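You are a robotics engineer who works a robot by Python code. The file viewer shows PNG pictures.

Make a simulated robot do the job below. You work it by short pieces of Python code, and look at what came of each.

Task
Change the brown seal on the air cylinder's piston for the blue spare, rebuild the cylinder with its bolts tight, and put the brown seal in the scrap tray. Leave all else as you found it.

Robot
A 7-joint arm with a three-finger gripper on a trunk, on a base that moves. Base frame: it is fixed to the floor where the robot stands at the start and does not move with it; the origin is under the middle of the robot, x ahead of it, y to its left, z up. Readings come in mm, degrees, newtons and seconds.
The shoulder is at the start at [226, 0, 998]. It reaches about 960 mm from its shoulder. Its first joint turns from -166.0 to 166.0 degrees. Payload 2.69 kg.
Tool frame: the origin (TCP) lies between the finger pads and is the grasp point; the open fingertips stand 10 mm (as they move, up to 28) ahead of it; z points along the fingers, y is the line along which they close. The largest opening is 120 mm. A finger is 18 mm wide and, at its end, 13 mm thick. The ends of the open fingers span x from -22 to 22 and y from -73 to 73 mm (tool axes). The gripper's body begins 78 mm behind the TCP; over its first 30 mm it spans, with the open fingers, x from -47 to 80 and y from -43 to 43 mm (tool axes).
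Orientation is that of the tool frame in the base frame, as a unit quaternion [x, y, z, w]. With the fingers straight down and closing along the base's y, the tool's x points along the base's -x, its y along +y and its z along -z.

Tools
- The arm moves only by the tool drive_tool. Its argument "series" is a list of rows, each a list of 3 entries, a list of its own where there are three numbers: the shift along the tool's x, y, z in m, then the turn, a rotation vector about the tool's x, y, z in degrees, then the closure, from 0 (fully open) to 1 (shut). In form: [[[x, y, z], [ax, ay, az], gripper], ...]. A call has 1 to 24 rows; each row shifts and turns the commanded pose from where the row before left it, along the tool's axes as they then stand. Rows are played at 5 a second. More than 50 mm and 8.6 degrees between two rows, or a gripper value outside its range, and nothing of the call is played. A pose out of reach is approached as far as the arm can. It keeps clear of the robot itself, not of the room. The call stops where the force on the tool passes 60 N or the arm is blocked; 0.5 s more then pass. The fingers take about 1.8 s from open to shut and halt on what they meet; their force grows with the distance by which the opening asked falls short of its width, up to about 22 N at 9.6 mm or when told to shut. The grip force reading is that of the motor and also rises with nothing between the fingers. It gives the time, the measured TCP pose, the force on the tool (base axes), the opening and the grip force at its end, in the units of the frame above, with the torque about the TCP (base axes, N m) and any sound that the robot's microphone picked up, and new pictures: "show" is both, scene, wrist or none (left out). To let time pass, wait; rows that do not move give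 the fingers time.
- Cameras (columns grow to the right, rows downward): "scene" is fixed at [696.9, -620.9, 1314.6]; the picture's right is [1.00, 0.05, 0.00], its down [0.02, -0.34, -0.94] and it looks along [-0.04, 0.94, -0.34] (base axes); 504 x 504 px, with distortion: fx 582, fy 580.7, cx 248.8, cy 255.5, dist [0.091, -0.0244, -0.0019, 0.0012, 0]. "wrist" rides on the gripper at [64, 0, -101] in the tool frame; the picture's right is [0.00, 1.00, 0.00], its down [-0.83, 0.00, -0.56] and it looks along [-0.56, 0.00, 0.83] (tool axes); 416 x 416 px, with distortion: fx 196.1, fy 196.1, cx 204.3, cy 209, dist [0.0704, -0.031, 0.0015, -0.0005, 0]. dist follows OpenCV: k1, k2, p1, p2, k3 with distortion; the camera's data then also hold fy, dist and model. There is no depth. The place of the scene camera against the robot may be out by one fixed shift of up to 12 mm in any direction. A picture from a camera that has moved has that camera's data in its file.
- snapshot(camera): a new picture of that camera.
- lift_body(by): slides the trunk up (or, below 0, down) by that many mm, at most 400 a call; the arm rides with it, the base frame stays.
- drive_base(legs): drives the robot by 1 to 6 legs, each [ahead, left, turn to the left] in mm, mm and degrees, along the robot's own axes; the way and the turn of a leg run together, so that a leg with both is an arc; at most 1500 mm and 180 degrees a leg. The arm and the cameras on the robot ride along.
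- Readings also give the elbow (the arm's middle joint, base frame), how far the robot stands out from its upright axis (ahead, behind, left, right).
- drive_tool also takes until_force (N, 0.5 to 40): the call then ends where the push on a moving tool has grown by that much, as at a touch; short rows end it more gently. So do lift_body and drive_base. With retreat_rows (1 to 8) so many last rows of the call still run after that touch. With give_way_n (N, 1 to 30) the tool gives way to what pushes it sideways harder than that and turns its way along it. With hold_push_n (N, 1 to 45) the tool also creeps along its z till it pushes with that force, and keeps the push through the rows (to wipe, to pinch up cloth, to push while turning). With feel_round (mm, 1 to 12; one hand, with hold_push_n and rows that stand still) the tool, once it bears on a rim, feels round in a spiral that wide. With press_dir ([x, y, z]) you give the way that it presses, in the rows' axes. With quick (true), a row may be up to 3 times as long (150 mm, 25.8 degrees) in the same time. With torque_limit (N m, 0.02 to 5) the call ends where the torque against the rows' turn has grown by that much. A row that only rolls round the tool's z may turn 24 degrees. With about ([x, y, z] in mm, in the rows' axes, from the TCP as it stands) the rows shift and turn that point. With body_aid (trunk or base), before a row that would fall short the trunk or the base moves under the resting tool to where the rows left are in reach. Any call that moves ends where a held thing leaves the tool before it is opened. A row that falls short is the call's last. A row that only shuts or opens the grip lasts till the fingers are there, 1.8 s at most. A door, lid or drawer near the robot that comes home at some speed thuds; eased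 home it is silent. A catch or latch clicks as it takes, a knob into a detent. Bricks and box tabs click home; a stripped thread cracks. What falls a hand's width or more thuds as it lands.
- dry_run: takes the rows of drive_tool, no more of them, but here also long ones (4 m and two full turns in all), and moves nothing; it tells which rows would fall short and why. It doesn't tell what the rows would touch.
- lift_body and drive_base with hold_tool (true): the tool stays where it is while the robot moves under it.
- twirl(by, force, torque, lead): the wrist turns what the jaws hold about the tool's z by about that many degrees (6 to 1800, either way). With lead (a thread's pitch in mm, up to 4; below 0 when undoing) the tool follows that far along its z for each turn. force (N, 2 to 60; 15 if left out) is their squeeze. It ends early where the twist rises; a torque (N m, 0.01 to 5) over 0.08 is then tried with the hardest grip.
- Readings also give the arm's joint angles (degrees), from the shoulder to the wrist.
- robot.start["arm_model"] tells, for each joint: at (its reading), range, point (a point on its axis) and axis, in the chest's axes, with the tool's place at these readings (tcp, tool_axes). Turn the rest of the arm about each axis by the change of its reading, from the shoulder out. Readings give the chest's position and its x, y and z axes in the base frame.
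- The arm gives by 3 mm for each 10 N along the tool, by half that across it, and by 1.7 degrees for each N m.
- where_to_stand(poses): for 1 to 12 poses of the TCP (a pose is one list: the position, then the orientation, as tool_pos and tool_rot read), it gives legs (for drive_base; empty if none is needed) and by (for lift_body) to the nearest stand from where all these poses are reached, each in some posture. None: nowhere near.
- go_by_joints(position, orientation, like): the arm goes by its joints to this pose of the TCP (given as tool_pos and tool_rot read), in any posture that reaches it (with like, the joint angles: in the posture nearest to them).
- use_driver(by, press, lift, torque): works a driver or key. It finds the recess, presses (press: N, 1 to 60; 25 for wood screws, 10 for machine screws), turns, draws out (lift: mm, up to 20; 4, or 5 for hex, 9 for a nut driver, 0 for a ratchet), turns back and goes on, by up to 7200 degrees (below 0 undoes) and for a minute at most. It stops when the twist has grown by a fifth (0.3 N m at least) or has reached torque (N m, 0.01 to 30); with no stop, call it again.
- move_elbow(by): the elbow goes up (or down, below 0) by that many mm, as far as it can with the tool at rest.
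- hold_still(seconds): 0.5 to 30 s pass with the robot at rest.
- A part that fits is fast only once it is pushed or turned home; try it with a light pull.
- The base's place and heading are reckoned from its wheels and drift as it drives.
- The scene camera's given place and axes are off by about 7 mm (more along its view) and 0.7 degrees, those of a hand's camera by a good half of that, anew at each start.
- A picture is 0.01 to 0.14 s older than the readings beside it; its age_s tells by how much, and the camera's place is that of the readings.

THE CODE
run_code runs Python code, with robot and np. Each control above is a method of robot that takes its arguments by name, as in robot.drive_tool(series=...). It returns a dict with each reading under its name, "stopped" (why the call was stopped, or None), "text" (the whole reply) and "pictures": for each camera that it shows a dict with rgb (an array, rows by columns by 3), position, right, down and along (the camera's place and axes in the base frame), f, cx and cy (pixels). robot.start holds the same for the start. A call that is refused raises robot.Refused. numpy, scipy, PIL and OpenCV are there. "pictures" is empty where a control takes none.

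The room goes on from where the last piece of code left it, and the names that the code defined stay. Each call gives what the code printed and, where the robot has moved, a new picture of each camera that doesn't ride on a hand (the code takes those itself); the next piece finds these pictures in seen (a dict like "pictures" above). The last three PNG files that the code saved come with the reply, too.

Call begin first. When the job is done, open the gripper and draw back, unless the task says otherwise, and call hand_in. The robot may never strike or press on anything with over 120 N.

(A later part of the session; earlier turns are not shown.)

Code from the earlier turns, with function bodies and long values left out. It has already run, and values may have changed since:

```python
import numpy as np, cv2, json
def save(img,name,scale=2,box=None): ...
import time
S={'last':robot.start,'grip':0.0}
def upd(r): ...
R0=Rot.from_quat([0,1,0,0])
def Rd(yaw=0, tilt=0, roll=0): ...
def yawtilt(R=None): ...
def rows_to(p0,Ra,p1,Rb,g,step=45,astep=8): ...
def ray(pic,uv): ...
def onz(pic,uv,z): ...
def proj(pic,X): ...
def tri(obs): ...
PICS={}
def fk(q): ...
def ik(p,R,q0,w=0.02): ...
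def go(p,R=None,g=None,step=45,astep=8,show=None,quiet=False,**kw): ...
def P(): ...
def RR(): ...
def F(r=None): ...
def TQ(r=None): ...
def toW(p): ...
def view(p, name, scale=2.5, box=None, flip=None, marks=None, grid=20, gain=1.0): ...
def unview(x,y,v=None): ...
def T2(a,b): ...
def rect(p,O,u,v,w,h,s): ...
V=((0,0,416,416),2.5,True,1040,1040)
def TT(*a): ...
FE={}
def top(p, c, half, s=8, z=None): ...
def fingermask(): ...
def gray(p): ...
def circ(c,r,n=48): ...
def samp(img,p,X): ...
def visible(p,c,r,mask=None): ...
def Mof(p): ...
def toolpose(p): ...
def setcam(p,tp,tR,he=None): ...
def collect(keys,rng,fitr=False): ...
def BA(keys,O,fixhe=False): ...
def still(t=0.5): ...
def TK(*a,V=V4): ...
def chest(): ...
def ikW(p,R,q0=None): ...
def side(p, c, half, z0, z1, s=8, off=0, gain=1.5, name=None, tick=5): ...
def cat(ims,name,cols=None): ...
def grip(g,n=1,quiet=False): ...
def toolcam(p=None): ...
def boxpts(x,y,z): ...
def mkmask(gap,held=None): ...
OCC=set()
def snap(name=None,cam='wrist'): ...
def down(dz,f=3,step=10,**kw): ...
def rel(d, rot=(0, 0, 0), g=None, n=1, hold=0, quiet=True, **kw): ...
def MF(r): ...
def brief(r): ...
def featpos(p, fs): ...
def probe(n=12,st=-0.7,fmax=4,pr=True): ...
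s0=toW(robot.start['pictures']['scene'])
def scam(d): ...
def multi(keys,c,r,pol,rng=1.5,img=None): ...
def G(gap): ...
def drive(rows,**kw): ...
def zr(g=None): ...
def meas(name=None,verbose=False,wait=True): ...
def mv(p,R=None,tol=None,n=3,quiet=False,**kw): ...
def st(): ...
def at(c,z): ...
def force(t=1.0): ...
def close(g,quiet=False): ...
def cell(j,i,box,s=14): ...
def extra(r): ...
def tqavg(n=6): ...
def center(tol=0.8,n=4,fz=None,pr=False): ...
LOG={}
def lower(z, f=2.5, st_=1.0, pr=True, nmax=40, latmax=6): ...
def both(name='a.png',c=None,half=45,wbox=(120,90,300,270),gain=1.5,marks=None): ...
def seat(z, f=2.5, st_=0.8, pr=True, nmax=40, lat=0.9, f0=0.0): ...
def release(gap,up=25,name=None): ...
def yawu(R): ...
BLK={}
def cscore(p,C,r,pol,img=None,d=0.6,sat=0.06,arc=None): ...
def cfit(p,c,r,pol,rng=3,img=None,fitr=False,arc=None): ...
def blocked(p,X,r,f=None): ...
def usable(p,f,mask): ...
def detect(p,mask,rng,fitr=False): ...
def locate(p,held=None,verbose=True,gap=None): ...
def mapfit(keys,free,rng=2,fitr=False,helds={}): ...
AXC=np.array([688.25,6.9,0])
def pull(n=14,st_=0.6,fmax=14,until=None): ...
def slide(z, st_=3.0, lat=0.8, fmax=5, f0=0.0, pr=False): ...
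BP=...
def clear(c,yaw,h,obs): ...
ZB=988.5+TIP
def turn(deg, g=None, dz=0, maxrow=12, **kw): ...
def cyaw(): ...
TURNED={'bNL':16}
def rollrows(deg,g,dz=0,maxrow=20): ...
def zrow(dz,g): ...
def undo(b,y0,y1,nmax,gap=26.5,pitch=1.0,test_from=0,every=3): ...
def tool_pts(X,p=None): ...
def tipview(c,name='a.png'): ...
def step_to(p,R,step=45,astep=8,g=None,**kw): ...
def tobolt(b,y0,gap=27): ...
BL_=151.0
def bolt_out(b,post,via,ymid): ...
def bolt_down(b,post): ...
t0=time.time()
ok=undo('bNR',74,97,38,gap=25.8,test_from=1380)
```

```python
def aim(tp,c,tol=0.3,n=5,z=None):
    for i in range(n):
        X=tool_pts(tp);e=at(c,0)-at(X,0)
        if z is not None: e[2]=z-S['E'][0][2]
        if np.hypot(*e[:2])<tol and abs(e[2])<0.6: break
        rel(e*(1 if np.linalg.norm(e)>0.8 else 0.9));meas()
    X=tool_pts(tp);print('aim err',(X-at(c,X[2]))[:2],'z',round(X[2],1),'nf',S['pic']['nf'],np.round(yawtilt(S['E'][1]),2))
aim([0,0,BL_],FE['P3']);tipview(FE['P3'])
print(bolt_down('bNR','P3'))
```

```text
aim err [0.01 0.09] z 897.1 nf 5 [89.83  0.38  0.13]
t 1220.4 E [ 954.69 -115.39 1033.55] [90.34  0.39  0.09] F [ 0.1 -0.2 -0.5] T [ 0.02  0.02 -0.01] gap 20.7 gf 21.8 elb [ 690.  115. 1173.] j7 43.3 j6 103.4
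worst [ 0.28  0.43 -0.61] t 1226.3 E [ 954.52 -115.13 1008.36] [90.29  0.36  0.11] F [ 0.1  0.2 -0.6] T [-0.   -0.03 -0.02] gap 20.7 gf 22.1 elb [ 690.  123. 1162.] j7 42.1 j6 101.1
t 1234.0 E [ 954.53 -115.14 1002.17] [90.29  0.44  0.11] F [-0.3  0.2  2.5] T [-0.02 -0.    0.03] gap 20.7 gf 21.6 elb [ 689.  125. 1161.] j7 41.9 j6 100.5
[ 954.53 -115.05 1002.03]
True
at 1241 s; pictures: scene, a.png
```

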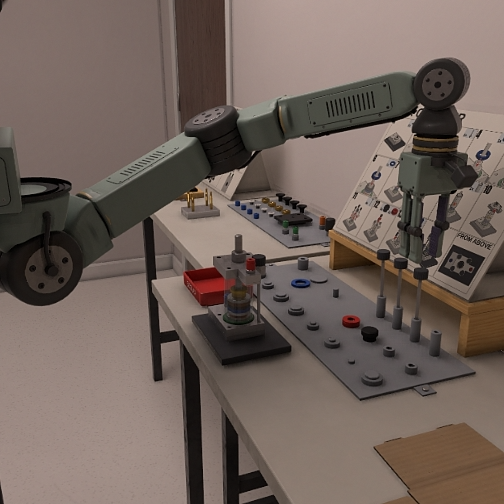

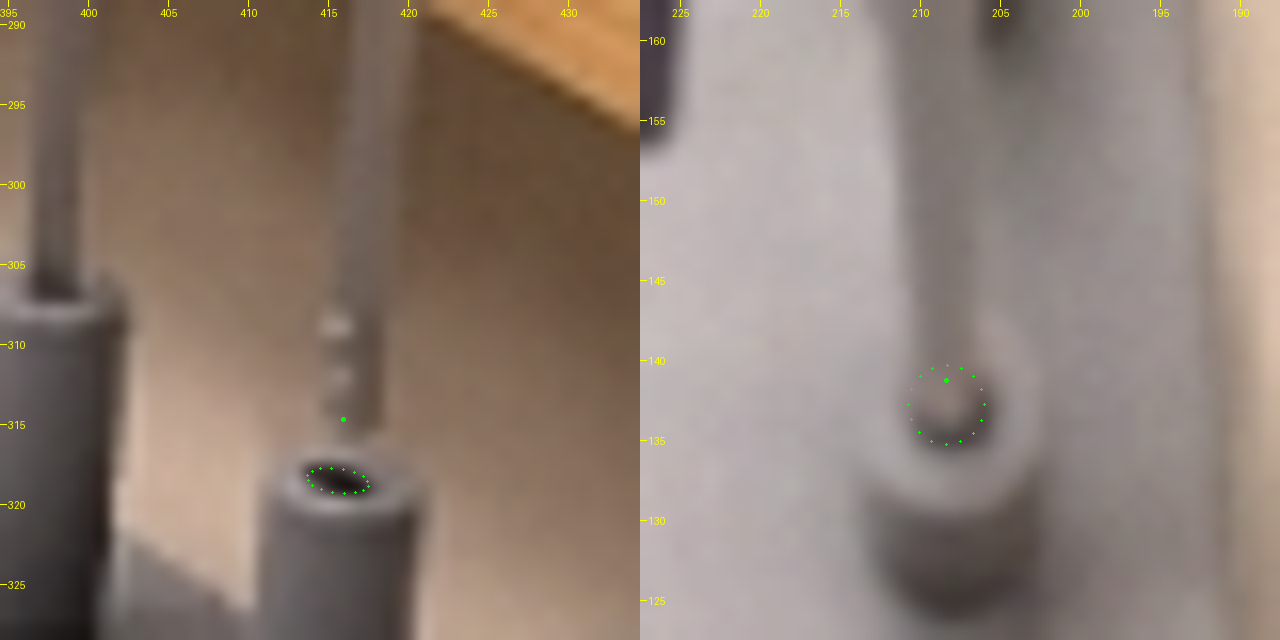

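```python
mv([900,-90,1090],Rd(110),quiet=True)
tobolt('bFR',126,25.8)
both('a.png',c=at(BP['bFR'],1000),half=35)
```

```text
t 1261.7 E [ 715.07  -18.07 1022.45] [125.98  -0.13   0.25] F [0.  0.2 0.1] T [-0.01 -0.01 -0.02] gap 25.8 gf 0.2 elb [ 534.  287. 1192.] j7 -10.0 j6 97.9
at 1262 s; pictures: scene, a.png
```

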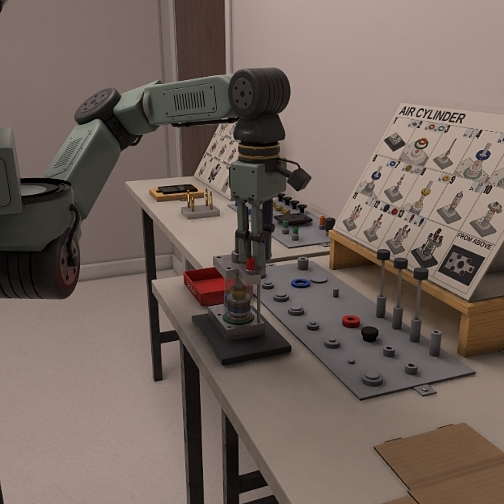

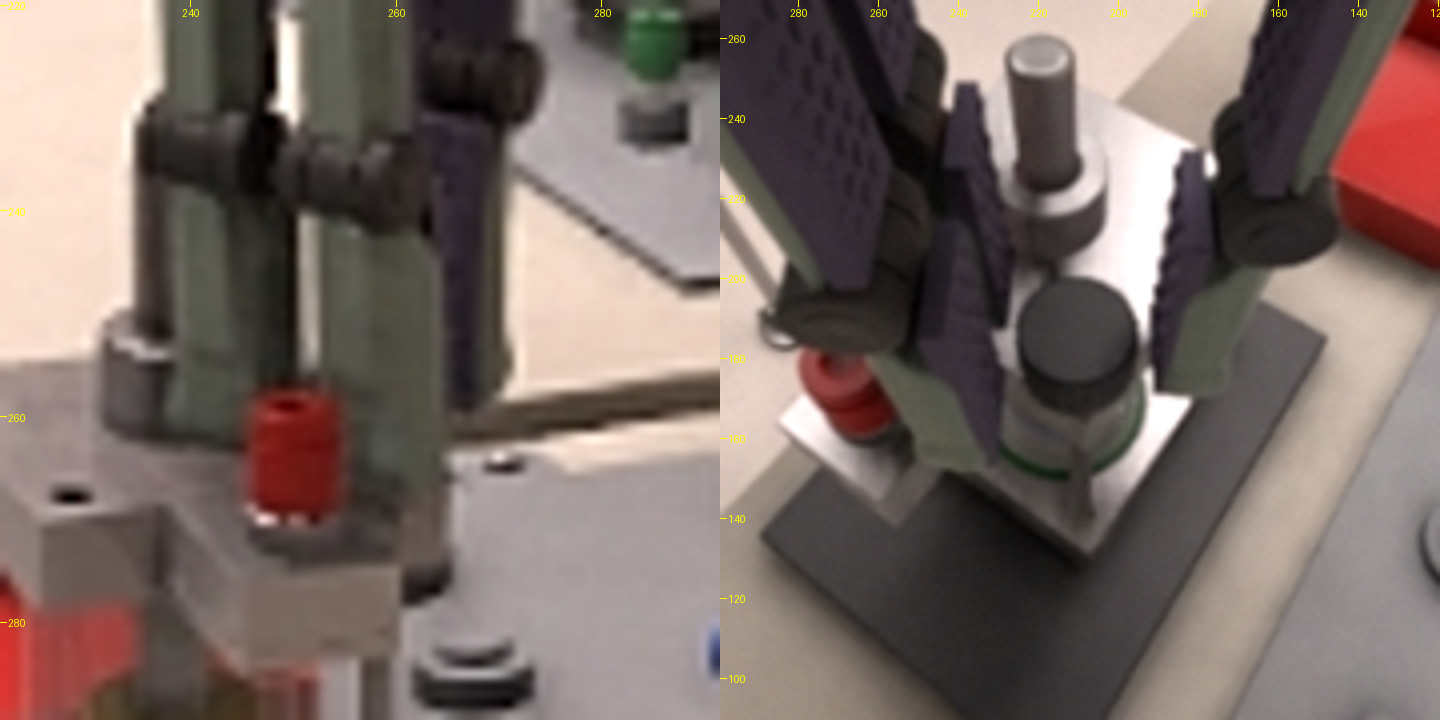

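```python
t0=time.time();TURNED['bFR']=0;ok=undo('bFR',126,150,30,gap=25.8,test_from=1400);print(ok,time.time()-t0)
both('a.png',c=at(BP['bFR'],1000),half=35)
```

```text
[(24, [-0.0, 0.5, 0.8], 21.2), (48, [1.2, 3.7, 3.0], 21.0), (72, [1.2, 2.3, 0.7], 21.0), (96, [3.6, 2.5, 0.4], 21.2), (120, [1.6, 3.8, 0.9], 20.7), (144, [1.1, 4.0, 0.4], 21.3), (168, [0.3, 0.6, 0.6], 21.0), (192, [-0.2, 0.3, 0.2], 20.7), (216, [-0.0, 0.3, 0.5], 21.2), (240, [0.6, 2.8, 0.1], 21.0), (264, [-0.5, 0.1, 0.4], 20.7), (288, [0.7, 2.7, 0.3], 20.6), (312, [0.0, 0.9, 0.4], 20.9), (336, [0.1, 0.4, 0.3], 21.1), (360, [-2.4, 1.4, -0.3], 21.4), (384, [3.5, 2.6, 0.2], 21.5), (408, [3.9, 2.6, -0.0], 20.8), (432, [2.6, 2.7, 0.6], 21.1), (456, [1.2, 3.4, 0.8], 21.3), (480, [0.8, 4.1, 0.5], 21.1), (504, [1.0, 3.5, 1.1], 20.7), (528, [1.7, 3.9, 0.8], 20.9), (552, [3.1, 0.1, 0.1], 21.1), (576, [2.4, 2.6, 2.9], 21.2), (600, [1.1, 3.9, 0.4], 21.0), (624, [0.3, 1.3, 0.2], 20.8), (648, [0.3, 0.7, 0.1], 21.0), (672, [0.0, 1.2, 0.8], 21.2), (696, [2.9, 0.1, 0.5], 21.2), (720, [1.2, 4.0, 0.8], 21.1)]
t 1363.1 E [ 714.83  -19.27 1023.98] [126.3    0.27   0.29] F [-0.   0.4  0.1] T [0.   0.01 0.01] gap 26.0 gf 0.1 elb [ 547.  290. 1171.] j7 -12.7 j6 101.3
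False 206.08063173294067
at 1363 s; pictures: scene, a.png
```

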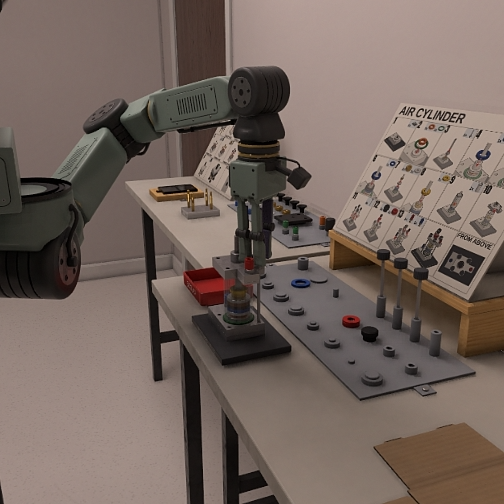

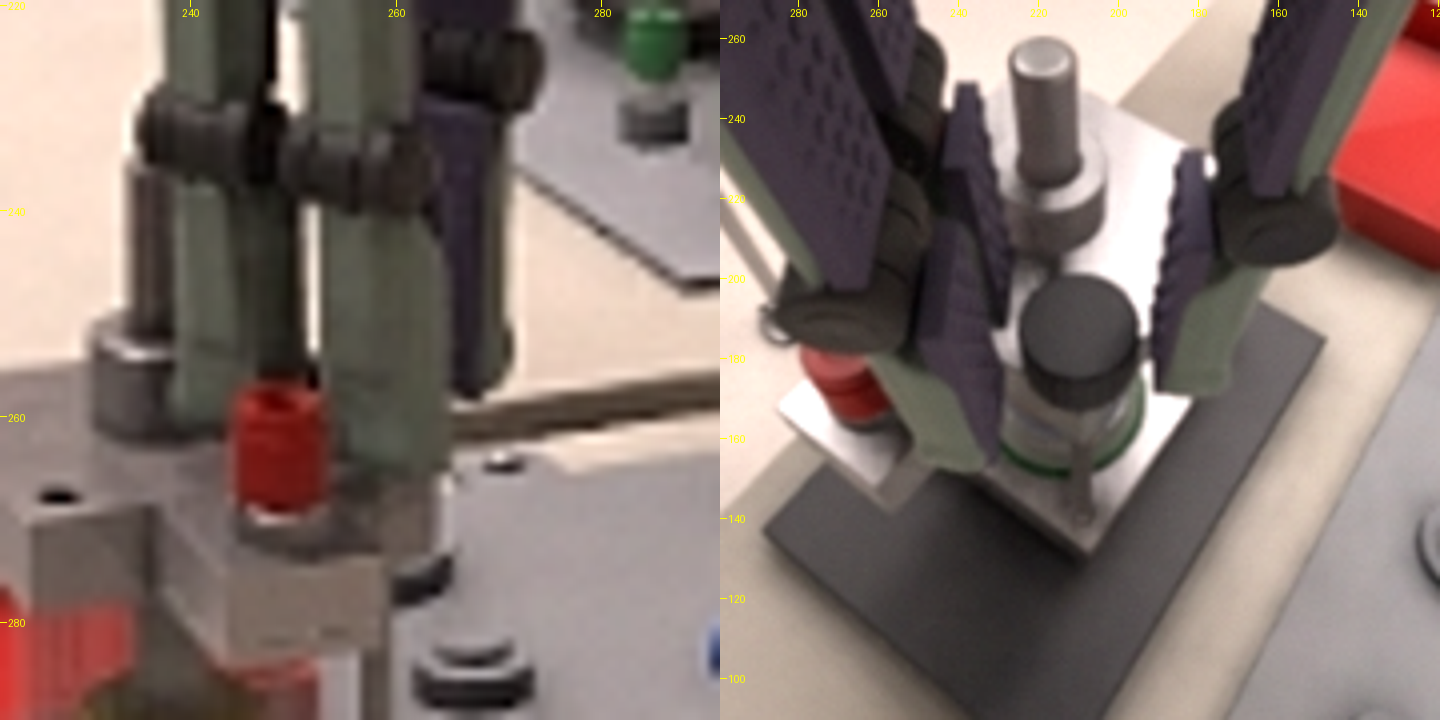

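```python
q=snap(None,'scene');s0.update(S['SC'])
cat([view(s0,None,7,(190,220,295,370),gain=1.6),view(q,None,7,(190,220,295,370),gain=1.6)],'a.png')
```

```text
at 1363 s; pictures: a.png
```

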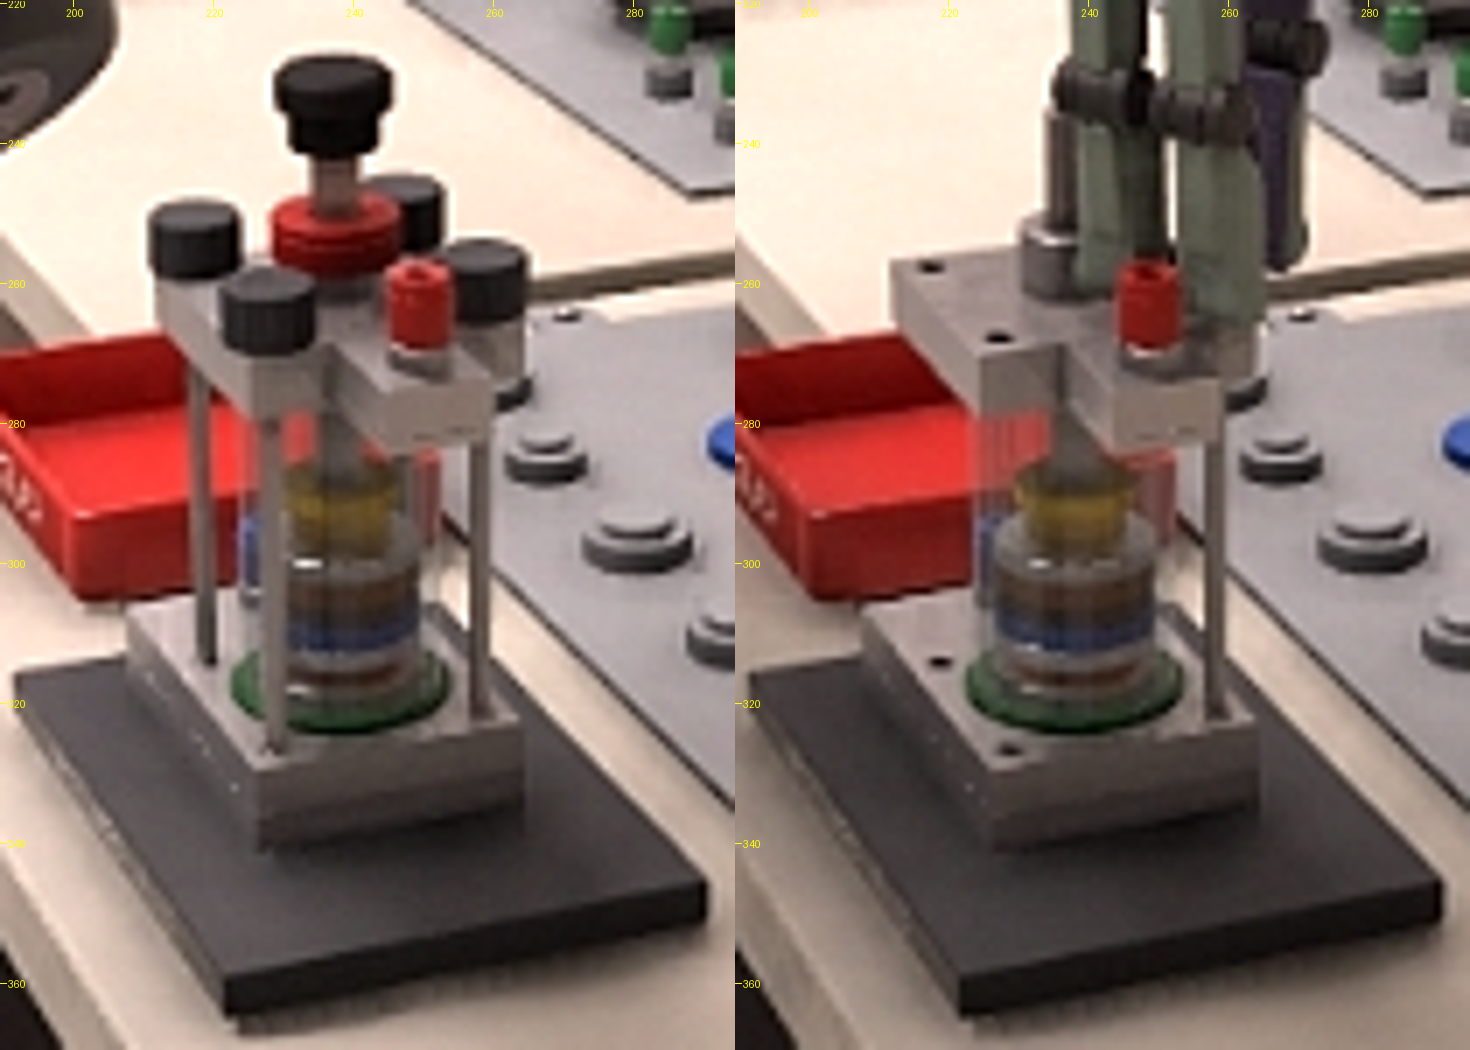

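```python
t0=time.time();ok=undo('bFR',126,150,36,gap=25.8,test_from=1400);print(ok,time.time()-t0)
both('a.png',c=at(BP['bFR'],1000),half=35)
```

```text
further (1464, [-0.3, -0.1, -0.6], 20.8) [ 0.02 -0.27 -0.21] []
[(744, [0.9, 2.5, 3.0], 20.7), (768, [0.1, 1.2, 0.1], 20.8), (792, [-0.1, 0.5, 2.8], 21.1), (816, [2.4, 3.4, 0.6], 21.1), (840, [4.2, 2.9, 0.6], 21.3), (864, [2.3, -0.9, 0.0], 20.7), (888, [1.0, 2.2, -0.1], 20.9), (912, [0.0, 0.4, 0.2], 21.2), (936, [1.0, 3.7, 0.0], 21.2), (960, [3.0, 2.8, 0.3], 21.2), (984, [0.9, 3.3, 0.2], 21.4), (1008, [0.3, 0.7, 0.4], 21.0), (1032, [0.1, 0.9, 0.2], 21.2), (1056, [1.6, 0.8, 0.6], 21.3), (1080, [0.3, 2.6, 0.8], 21.5), (1104, [2.1, -0.8, -0.0], 20.9), (1128, [-3.1, -0.4, 0.3], 20.5), (1152, [-0.5, 0.3, 0.3], 20.9), (1176, [2.4, -0.8, 0.0], 20.5), (1200, [-0.4, -0.0, 0.4], 21.3), (1224, [-3.2, 0.8, 0.1], 21.2), (1248, [-0.2, 0.2, 0.2], 20.6), (1272, [-2.8, 0.8, -0.0], 21.1), (1296, [0.1, 0.7, 3.2], 21.3), (1320, [-0.5, 0.0, 0.6], 21.3), (1344, [-0.3, 0.6, 0.2], 20.9), (1368, [-0.2, 0.3, 0.8], 20.9), (1392, [0.5, 0.1, 0.2], 21.3), (1416, [-0.6, 0.2, -5.3], 21.2), (1440, [-0.3, 0.3, -5.8], 21.1), (1464, [-0.3, -0.1, -0.6], 20.8)]
t 1469.0 E [ 714.94  -18.35 1028.57] [150.17  -0.03   0.29] F [ 0.1  0.2 -0.5] T [-0.01  0.02  0.01] gap 20.8 gf 21.6 elb [ 528.  287. 1199.] j7 -33.5 j6 97.8
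True 167.01043105125427
at 1469 s; pictures: scene, a.png
```

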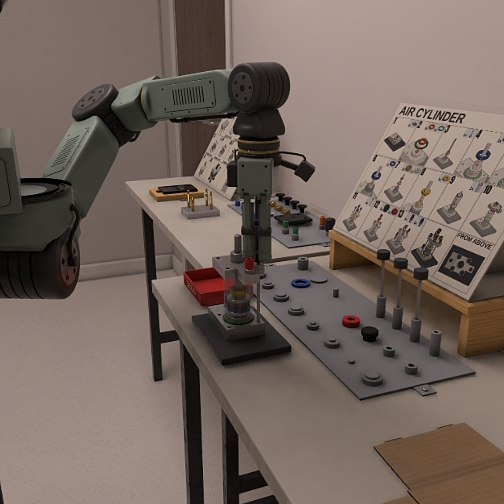

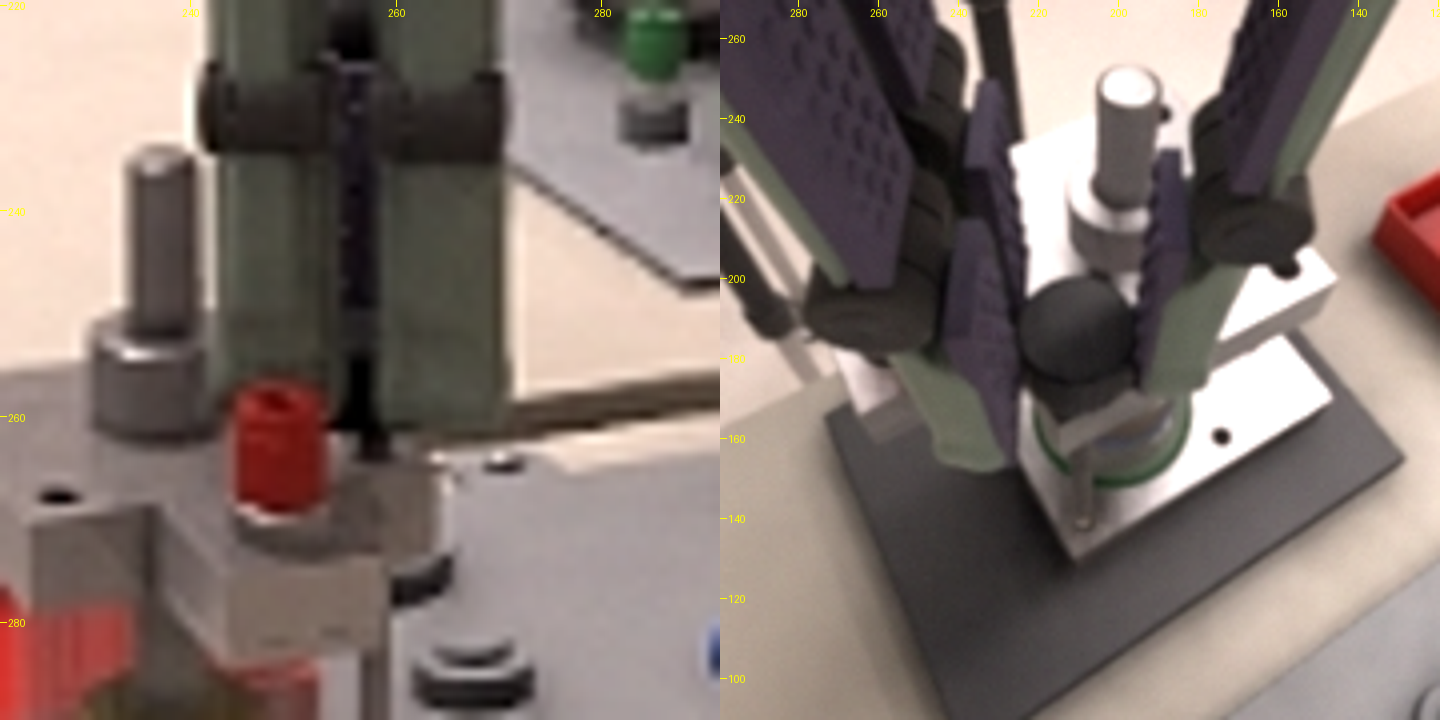

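```python
if bolt_out('bFR','P4',[[790,-30,1132]],138):
    aim([0,0,BL_],FE['P4']);tipview(FE['P4'])
    print(bolt_down('bFR','P4'))
```

```text
worst [-0.34  0.57 -0.29] t 1475.8 E [ 714.43  -18.31 1061.72] [150.14  -0.03   0.14] F [-0.2  0.5 -0.6] T [0.   0.01 0.04] gap 20.8 gf 21.7 elb [ 526.  278. 1211.] j7 -32.6 j6 100.8
worst [-0.44  0.37 -0.4 ] t 1490.5 E [ 714.2   -17.83 1147.34] [137.98   0.07   0.1 ] F [-0.1 -0.  -0.9] T [-0.    0.02  0.  ] gap 20.8 gf 22.1 elb [ 536.  259. 1232.] j7 -19.9 j6 111.0
t 1503.0 E [ 957.43 -165.23 1048.34] [89.82 -0.03  0.33] F [ 0.  -0.7 -0.8] T [ 0.01 -0.    0.01] gap 20.8 gf 21.5 elb [ 703.   66. 1162.] j7 41.9 j6 108.1
aim err [-0.42  0.3 ] z 895.5 nf 3 [89.8  -0.07  0.31]
t 1517.2 E [ 956.7  -165.31 1034.95] [89.81  0.06  0.21] F [ 0.1 -0.   0. ] T [-0.06 -0.02 -0.02] gap 20.8 gf 22.3 elb [ 705.   69. 1154.] j7 41.0 j6 106.8
worst [-0.53  0.5  -0.55] t 1524.0 E [ 957.59 -165.37 1007.61] [89.82 -0.05  0.31] F [-0.6  0.1 -0.5] T [0.01 0.01 0.  ] gap 20.8 gf 21.9 elb [ 711.   81. 1145.] j7 39.8 j6 104.7
t 1531.7 E [ 956.41 -165.9  1000.94] [89.83  0.13  0.31] F [ 0.5 -0.   2.6] T [-0.01 -0.05  0.  ] gap 20.8 gf 22.0 elb [ 707.   81. 1145.] j7 39.3 j6 104.0
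[ 956.43 -165.89 1000.94]
True
at 1538 s; pictures: scene, a.png
```

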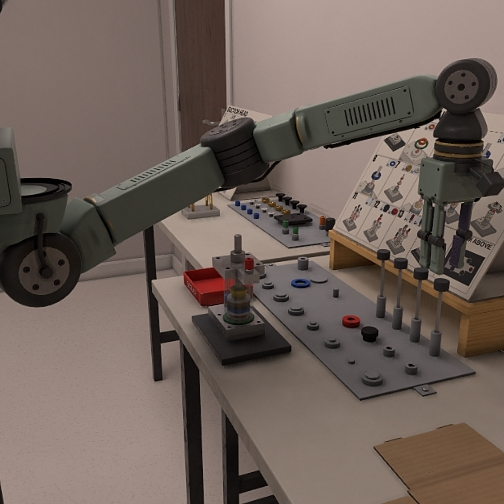

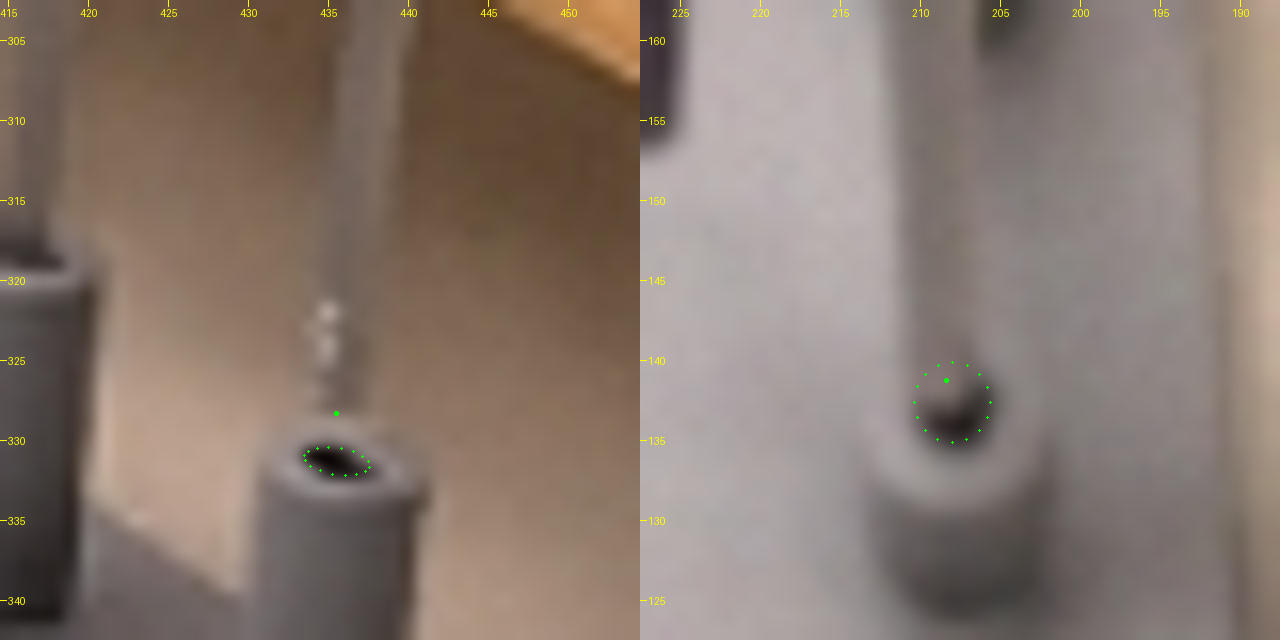

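```python
print(tri([(PICS['s1'],unview(85,772,V)),(PICS['s2'],unview(168,852,V))]),tri([(PICS['s1'],unview(683,755,V)),(PICS['s2'],unview(872,842,V))]))
mv([900,-130,1090],Rd(90),quiet=True)
for i,y in enumerate((180,90,0)):
    mv(at(AXC,1078),Rd(y),g=0.1,quiet=True);meas(f'j{i}',True)
for b in BP:
    obs=[]
    for k in('j0','j1','j2'):
        p=PICS[k];c,r,s=cfit(p,at(BP[b],986),3.3,-1,2.5,fitr=True);print(b,k,c-at(BP[b],986),round(r,1),round(s,2))
        if s>0.25:obs.append((p,proj(p,c)))
    if len(obs)>1:print(tri(obs))
cat([top(PICS[k],at(AXC,986)+[0,-12,0],(42,56),5)*1.3 for k in('j0','j1','j2')],'a.png',3)
```

```text
(array([991.59, 257.39, 931.41]), [[-0.1, 0.2], [0.2, -0.3]]) (array([1000.26, -183.18,  935.92]), [[-0.0, -0.1], [0.0, 0.1]])
loc [ 688.71    5.99 1077.43] [-179.93    0.18   -0.07] corr [0. 0. 0.] []
loc [ 688.84    7.01 1075.68] [89.94 -0.11 -0.15] corr [ 0.26  0.53 -0.01] [('E', 0.07), ('F', 0.13)]
loc [ 687.56    7.24 1079.22] [ 0.11 -0.21  0.04] corr [0. 0. 0.] []
bNR j0 [-1.65  2.15  0.  ] 2.6 0.91
bNR j1 [-1.25  1.05  0.  ] 3.3 0.82
bNR j2 [-1.85  1.4   0.  ] 3.3 0.69
(array([661.38, -18.18, 985.15]), [[0.5, -0.3], [0.3, 0.4], [0.2, -0.0]])
bNL j0 [-0.25  2.15  0.  ] 2.9 0.87
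bNL j1 [0.05 1.05 0.  ] 2.9 0.9
bNL j2 [0.75 3.25 0.  ] 2.0 0.63
(array([661.81,  34.26, 986.02]), [[-0.1, -0.4], [-0.2, 1.0], [-1.1, -0.7]])
bFR j0 [-1.7   0.65  0.  ] 3.3 0.82
bFR j1 [-1.   -0.05  0.  ] 3.1 0.79
bFR j2 [-1.6   0.25  0.  ] 3.0 0.66
(array([713.47, -17.99, 985.71]), [[0.4, -0.4], [0.5, 0.3], [0.1, 0.1]])
bFL j0 [-1.85  1.65  0.  ] 1.9 0.75
bFL j1 [ 0.1 -0.4  0. ] 2.8 0.89
bFL j2 [-0.45  0.45  0.  ] 3.0 0.7
(array([712.66,  33.99, 986.5 ]), [[1.1, -1.1], [0.8, 1.0], [0.1, -0.1]])
at 1551 s; pictures: scene, a.png
```

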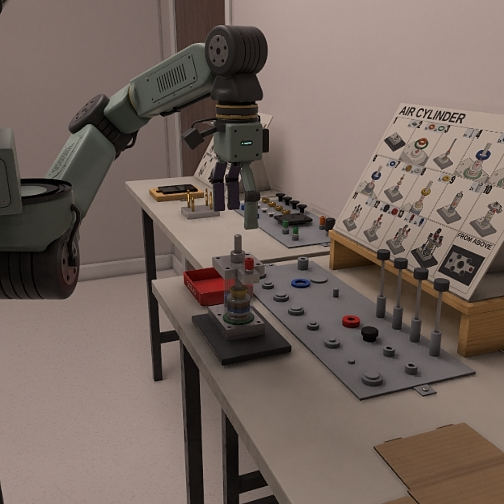

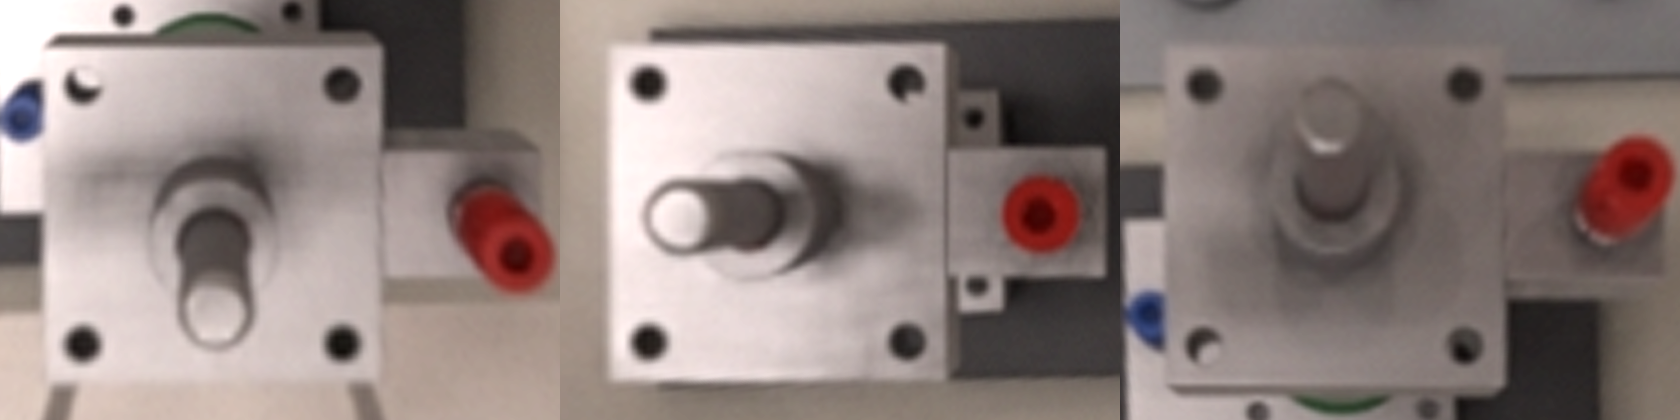

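```python
cc=np.array([687.6,7.3,0])
mv(at(cc,1078),Rd(90.3),g=G(80),tol=0.6,quiet=True)
mv(at(cc,1030),step=10,until_force=3,tol=0.5,quiet=True)
mv(at(cc,1005),step=6,until_force=3,tol=0.4)
close(G(71));close(1.0);S['held']=(70,0,45)
print(center(pr=True,fz=0));meas('cap_grasp',True);LOG['cap']=dict(pick=S['E'][0].copy(),pickR=S['E'][1])
for i in range(7):
    r=rel([0,0,1.0],hold=3);f=MF(r);print('  ',P(),f,TQ(),r['finger_gap'],extra(r) or '')
    if f[2]<-9:break
meas();st();both(c=at(AXC,950),half=55,wbox=(90,60,330,280))
```

```text
t 1562.3 E [ 687.51    6.93 1005.24] [90.32  0.05  0.05] F [ 0.2 -0.3  0.1] T [ 0.    0.   -0.03] gap 80.6 gf 0.2 elb [ 496.  311. 1182.] j7 27.1 j6 96.3
t 1563.8 P [ 686.3    6.9 1005.1] ypr [90.3  0.  -0. ] F [ 0.1  0.1 -0.2] T [-0.    0.02 -0.03] gap 71.6 gf 0.0 elb [ 496.  311. 1182.] j [-73, 112, 62, 129, 56, 96, 27]  
t 1565.7 P [ 686.4    6.8 1005.2] ypr [90.3  0.  -0. ] F [ 0.   0.2 -0.2] T [ 0.01 -0.02  0.01] gap 68.1 gf 22.0 elb [ 496.  311. 1182.] j [-73, 112, 62, 129, 56, 96, 27]  
  c [ 0.29  0.14 -0.12] [ 0.01  0.02 -0.03]
[ 0.29  0.14 -0.12]
loc [ 687.61    6.88 1005.28] [90.33  0.04  0.05] corr [0.4  0.66 0.14] [('E', 0.0), ('F', 0.08)]
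   [ 686.48    6.92 1005.3 ] [ 0.17  0.24 -2.37] [ 0.03 -0.03 -0.03] 68.1 
   [ 688.02    8.   1005.4 ] [ 0.05 -0.4  -2.96] [ 0.01 -0.03 -0.01] 68.1 
   [ 685.8    8.4 1006.7] [ 0.16 -0.42 -2.57] [-0.02 -0.   -0.04] 68.1 
   [ 686.99    7.36 1009.2 ] [ 0.14 -0.54 -2.67] [ 0.03  0.01 -0.01] 68.1 
   [ 687.08    7.32 1009.3 ] [ 0.07 -0.24 -2.99] [ 0.01 -0.01  0.01] 68.1 
   [ 686.51    9.3  1009.3 ] [ 0.02 -0.17 -2.65] [-0.   -0.03  0.  ] 68.1 
   [ 686.45    8.13 1009.4 ] [ 0.38  0.14 -2.48] [-0.01 -0.02  0.01] 68.1 
t 1573.9 E [ 687.61    7.82 1010.26] [90.3   0.07  0.11] F [ 0.2 -0.3 -2.5] T [ 0.02 -0.04  0.04] gap 68.1 gf 21.6 elb [ 495.  307. 1181.] j7 27.4 j6 96.9
at 1574 s; pictures: scene, a.png
```

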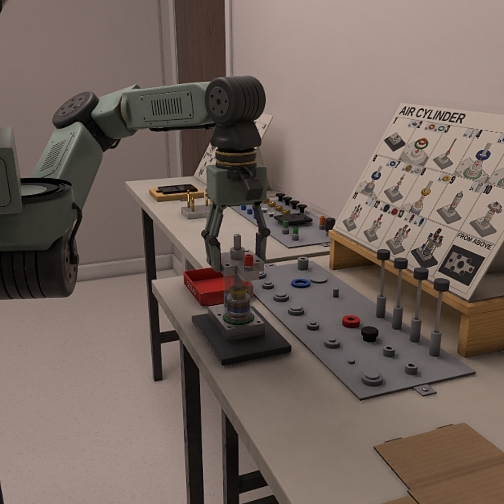

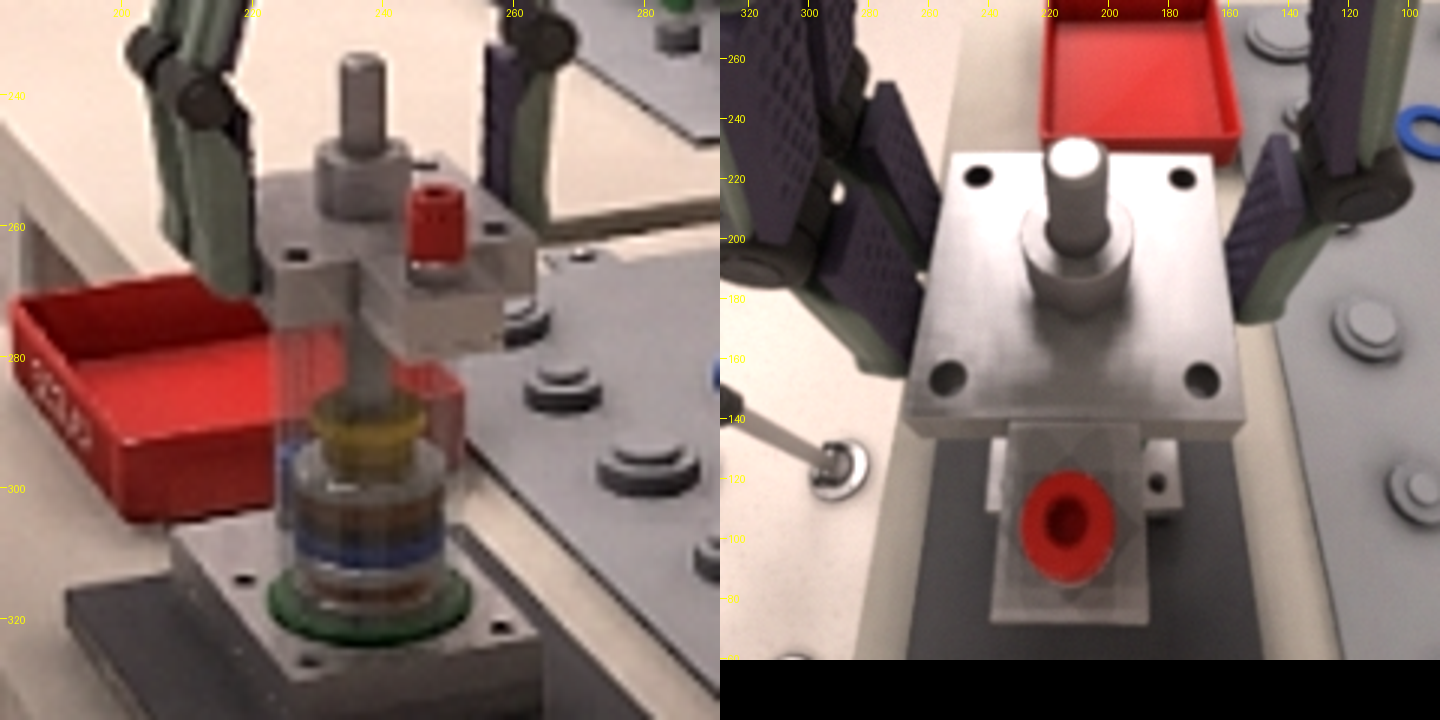

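```python
ok=slide(1030,st_=3,f0=-2.6,fmax=2.5)
q1=snap(None,'scene')
if ok: ok=slide(1085,st_=4,f0=-2.6,fmax=2.5)
q2=snap(None,'scene')
cat([view(q,None,6,(195,185,285,340),gain=1.5) for q in(q1,q2)],'a.png')
```

```text
worst [ 0.38 -0.37 -0.34] t 1580.7 E [ 688.21    7.51 1032.05] [90.3   0.02  0.08] F [-0.1  0.2 -2.4] T [0.   0.01 0.  ] gap 68.1 gf 21.9 elb [ 493.  303. 1190.] j7 27.8 j6 98.8
worst [-0.44 -0.55  0.47] t 1593.8 E [ 687.24    7.79 1083.41] [90.28  0.09  0.06] F [ 0.4  0.3 -3. ] T [0.02 0.01 0.01] gap 68.1 gf 21.8 elb [ 497.  294. 1213.] j7 29.0 j6 103.9
at 1594 s; pictures: scene, a.png
```

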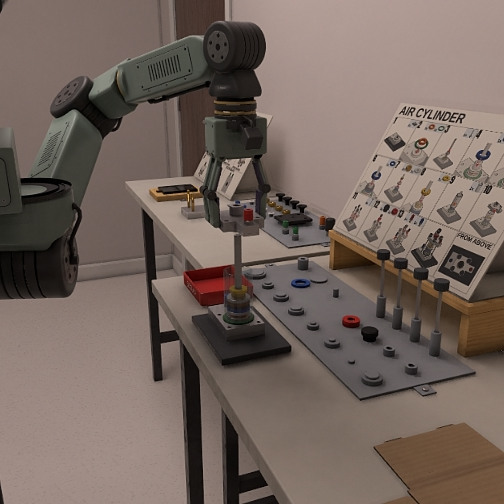

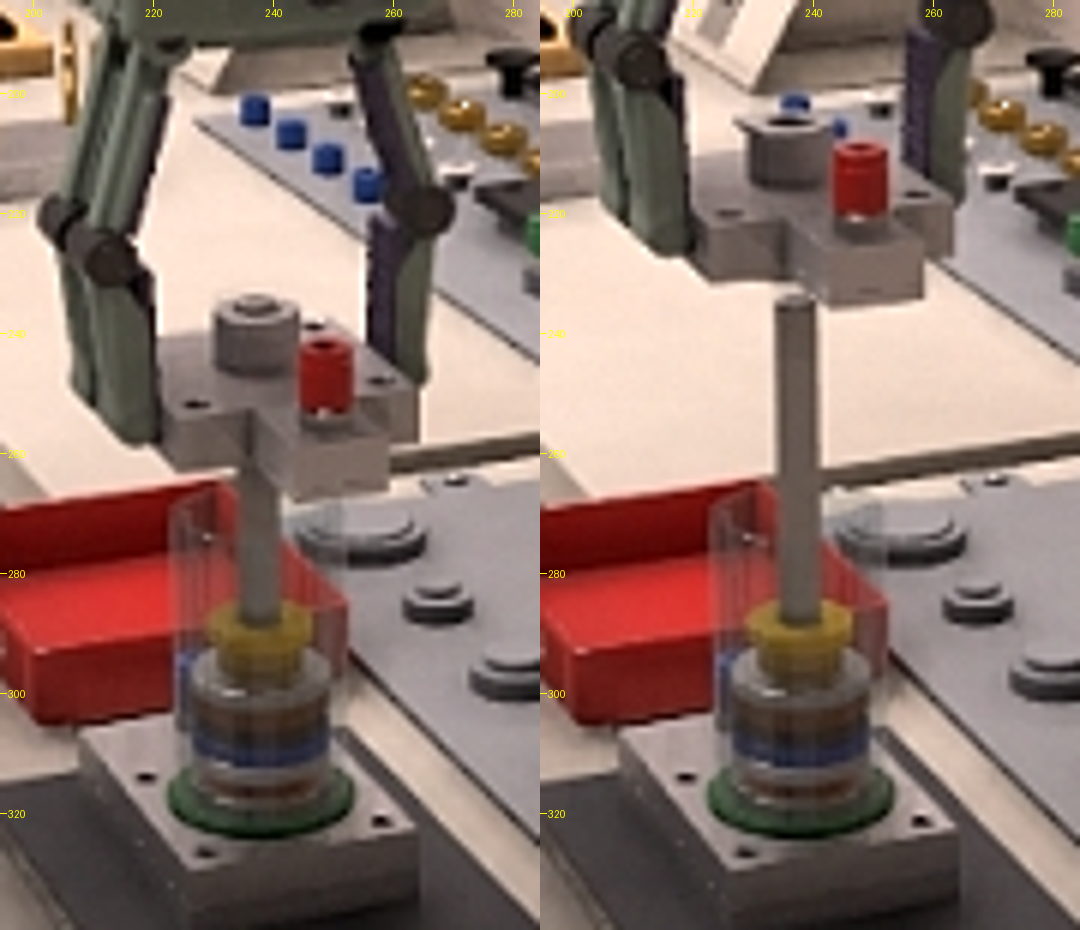

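```python
def inhand(p,zt,pts,r,pol,rng=2.5,fitr=False):
    # fit circles given in tool coordinates (x,y) at tool depth zt; uses a level pseudo-frame (z up = -tool z)
    q={a:p[a] for a in('f','fy','cx','cy','dist','rgb')};setcam(q,np.zeros(3),R0);out=[]
    for x,y in pts:
        c,rr,s=cfit(q,R0.apply([x,y,zt]),r,pol,rng,fitr=fitr);out.append(np.r_[R0.inv().apply(c)[:2],rr,s])
    return np.array(out),q
def cap_in_hand(p,zt):
    h,_=inhand(p,zt,[(25.9,25.9),(25.9,-25.9),(-25.9,25.9),(-25.9,-25.9)],3.3,-1);print(h)
    c=h[:,:2].mean(0);a=np.degrees(np.arctan2((h[0,1]+h[1,1]-h[2,1]-h[3,1])-(h[0,0]+h[2,0]-h[1,0]-h[3,0]),207));print('centre',c,'turn about tool z',a,'pitch',np.linalg.norm(h[0,:2]-h[1,:2]),np.linalg.norm(h[0,:2]-h[2,:2]),np.linalg.norm(h[2,:2]-h[3,:2]))
    return c,a
hc,ha=cap_in_hand(S['pic'],19.3)
del BLK['cap']
mv(at(AXC,1095),quiet=True)
mv([850,90,1095],Rd(0),quiet=True)
mv(at(FE['K'],960),Rd(0),tol=0.5);OCC.add('K')
mv(at(FE['K'],918),Rd(0),tol=0.4)
hc2,_=cap_in_hand(S['pic'],19.3)
aim([hc[0],hc[1],42],FE['K'])
both(c=at(FE['K'],880),half=55,wbox=(90,60,330,280))
```

```text
[[ 24.7   26.4    3.3    0.77]
 [ 24.75 -25.85   3.3    0.79]
 [-26.6   26.05   3.3    1.02]
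 [-26.6  -25.85   3.3    0.97]]
centre [-0.94  0.19] turn about tool z 0.11071634434449866 pitch 52.2500239234395 51.301193943221236 51.89999999999999
t 1603.2 E [920.15  93.4  958.99] [0.2  0.22 0.39] F [-0.2  0.  -2.7] T [ 0.01 -0.03  0.03] gap 68.1 gf 21.6 elb [ 607.  266. 1124.] j7 145.4 j6 100.1
t 1607.3 E [919.32  94.55 916.9 ] [ 0.09 -0.07  0.02] F [ 0.1 -0.1 -2.4] T [ 0.01 -0.01 -0.04] gap 68.1 gf 21.5 elb [ 606.  270. 1103.] j7 145.0 j6 97.1
[[ 25.25  26.3    3.3    0.74]
 [ 25.3  -25.75   3.3    0.69]
 [-26.7   25.9    3.3    0.71]
 [-26.45 -25.95   3.3    0.7 ]]
centre [-0.65  0.12] turn about tool z 0.2491105151529152 pitch 52.05002401536429 51.95153991942876 51.8506026965936
aim err [ 0.05 -0.45] z 876.4 nf 0 [-0.03 -0.12 -0.03]
at 1613 s; pictures: scene, a.png
```

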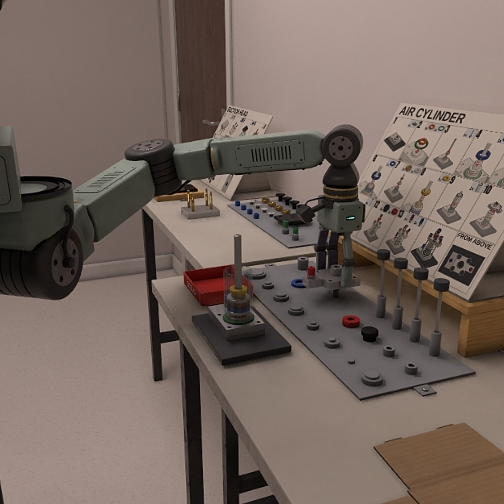

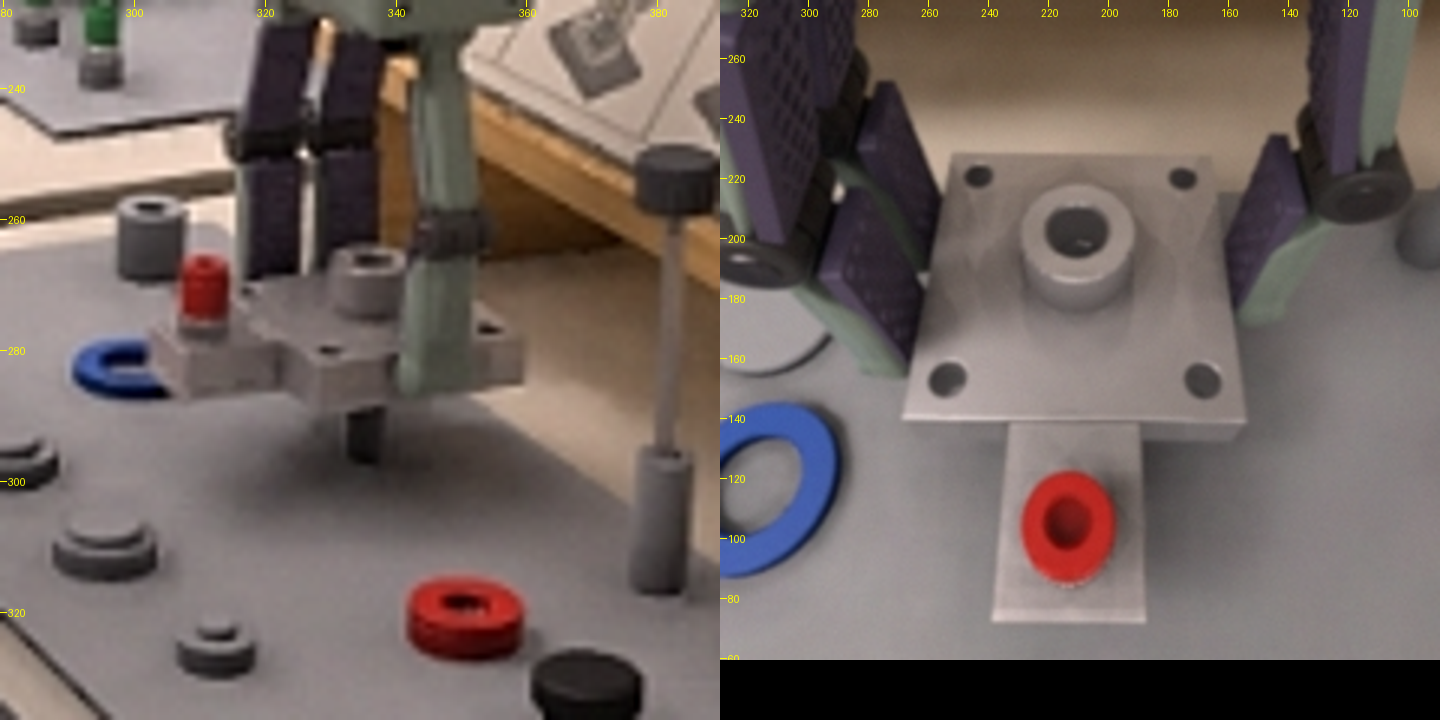

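```python
f=seat(885,f=4.5,st_=1.5,f0=-2.6)
if S['E'][0][2]<896:
    print(release(80,45,'cap')[0]);BLK['cap']=(FE['K'],48,850,890)
both(c=at(FE['K'],870),half=55,wbox=(90,60,330,280))
```

```text
cmd [919.41  93.23 916.91] z 916.0 F [-0.15  0.03 -2.59] 
   cmd [919.41  93.23 915.41] z 914.8 F [ 0.17 -0.37 -2.95] 
   cmd [919.41  93.23 913.91] z 913.0 F [-0.12  0.06 -2.81] 
   cmd [919.41  93.23 912.41] z 911.6 F [-0.41  0.44 -2.92] 
   cmd [919.41  93.23 910.91] z 909.6 F [ 0.08 -0.06 -2.43] 
   cmd [919.41  93.23 909.41] z 908.8 F [ 0.24 -0.03 -2.74] 
   cmd [919.41  93.23 907.91] z 907.4 F [-0.05  0.12 -2.55] 
   cmd [919.41  93.23 906.41] z 905.5 F [ 0.31 -0.3  -2.87] 
   cmd [919.41  93.23 904.91] z 903.5 F [-0.18 -0.06 -2.23] 
   cmd [919.41  93.23 903.41] z 903.5 F [ 0.11  0.26 -2.71] 
   cmd [919.41  93.23 901.91] z 900.1 F [-0.06  0.02 -2.9 ] 
   cmd [919.41  93.23 900.41] z 899.3 F [ 0.29  0.15 -2.87] 
   cmd [919.41  93.23 898.91] z 899.1 F [ 0.18 -0.13 -2.93] 
   cmd [919.41  93.23 897.41] z 897.8 F [ 0.31 -0.06 -2.87] 
   cmd [919.41  93.23 895.91] z 895.3 F [ 0.01 -0.45 -2.57] 
   cmd [919.41  93.23 894.41] z 894.0 F [-0.05  0.18 -2.95] 
   cmd [919.41  93.23 892.91] z 893.0 F [ 0.01  0.17 -2.48] 
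   cmd [919.41  93.23 891.41] z 892.8 F [ 0.57 -0.69  1.98] 
   cmd [919.41  93.23 891.41] z 892.8 F [ 0.93 -0.37  2.47] 
   cmd [919.56  93.17 891.41] z 892.8 F [ 0.63 -0.41  2.44] 
t 1631.9 E [919.11  94.47 893.41] [-0.01 -0.04 -0.12] F [ 0.5 -0.5  2.8] T [-0.06 -0.06  0.  ] gap 68.1 gf 21.7 elb [ 607.  274. 1089.] j7 144.6 j6 95.2
[918.7   92.25 893.76]
at 1640 s; pictures: scene, a.png
```

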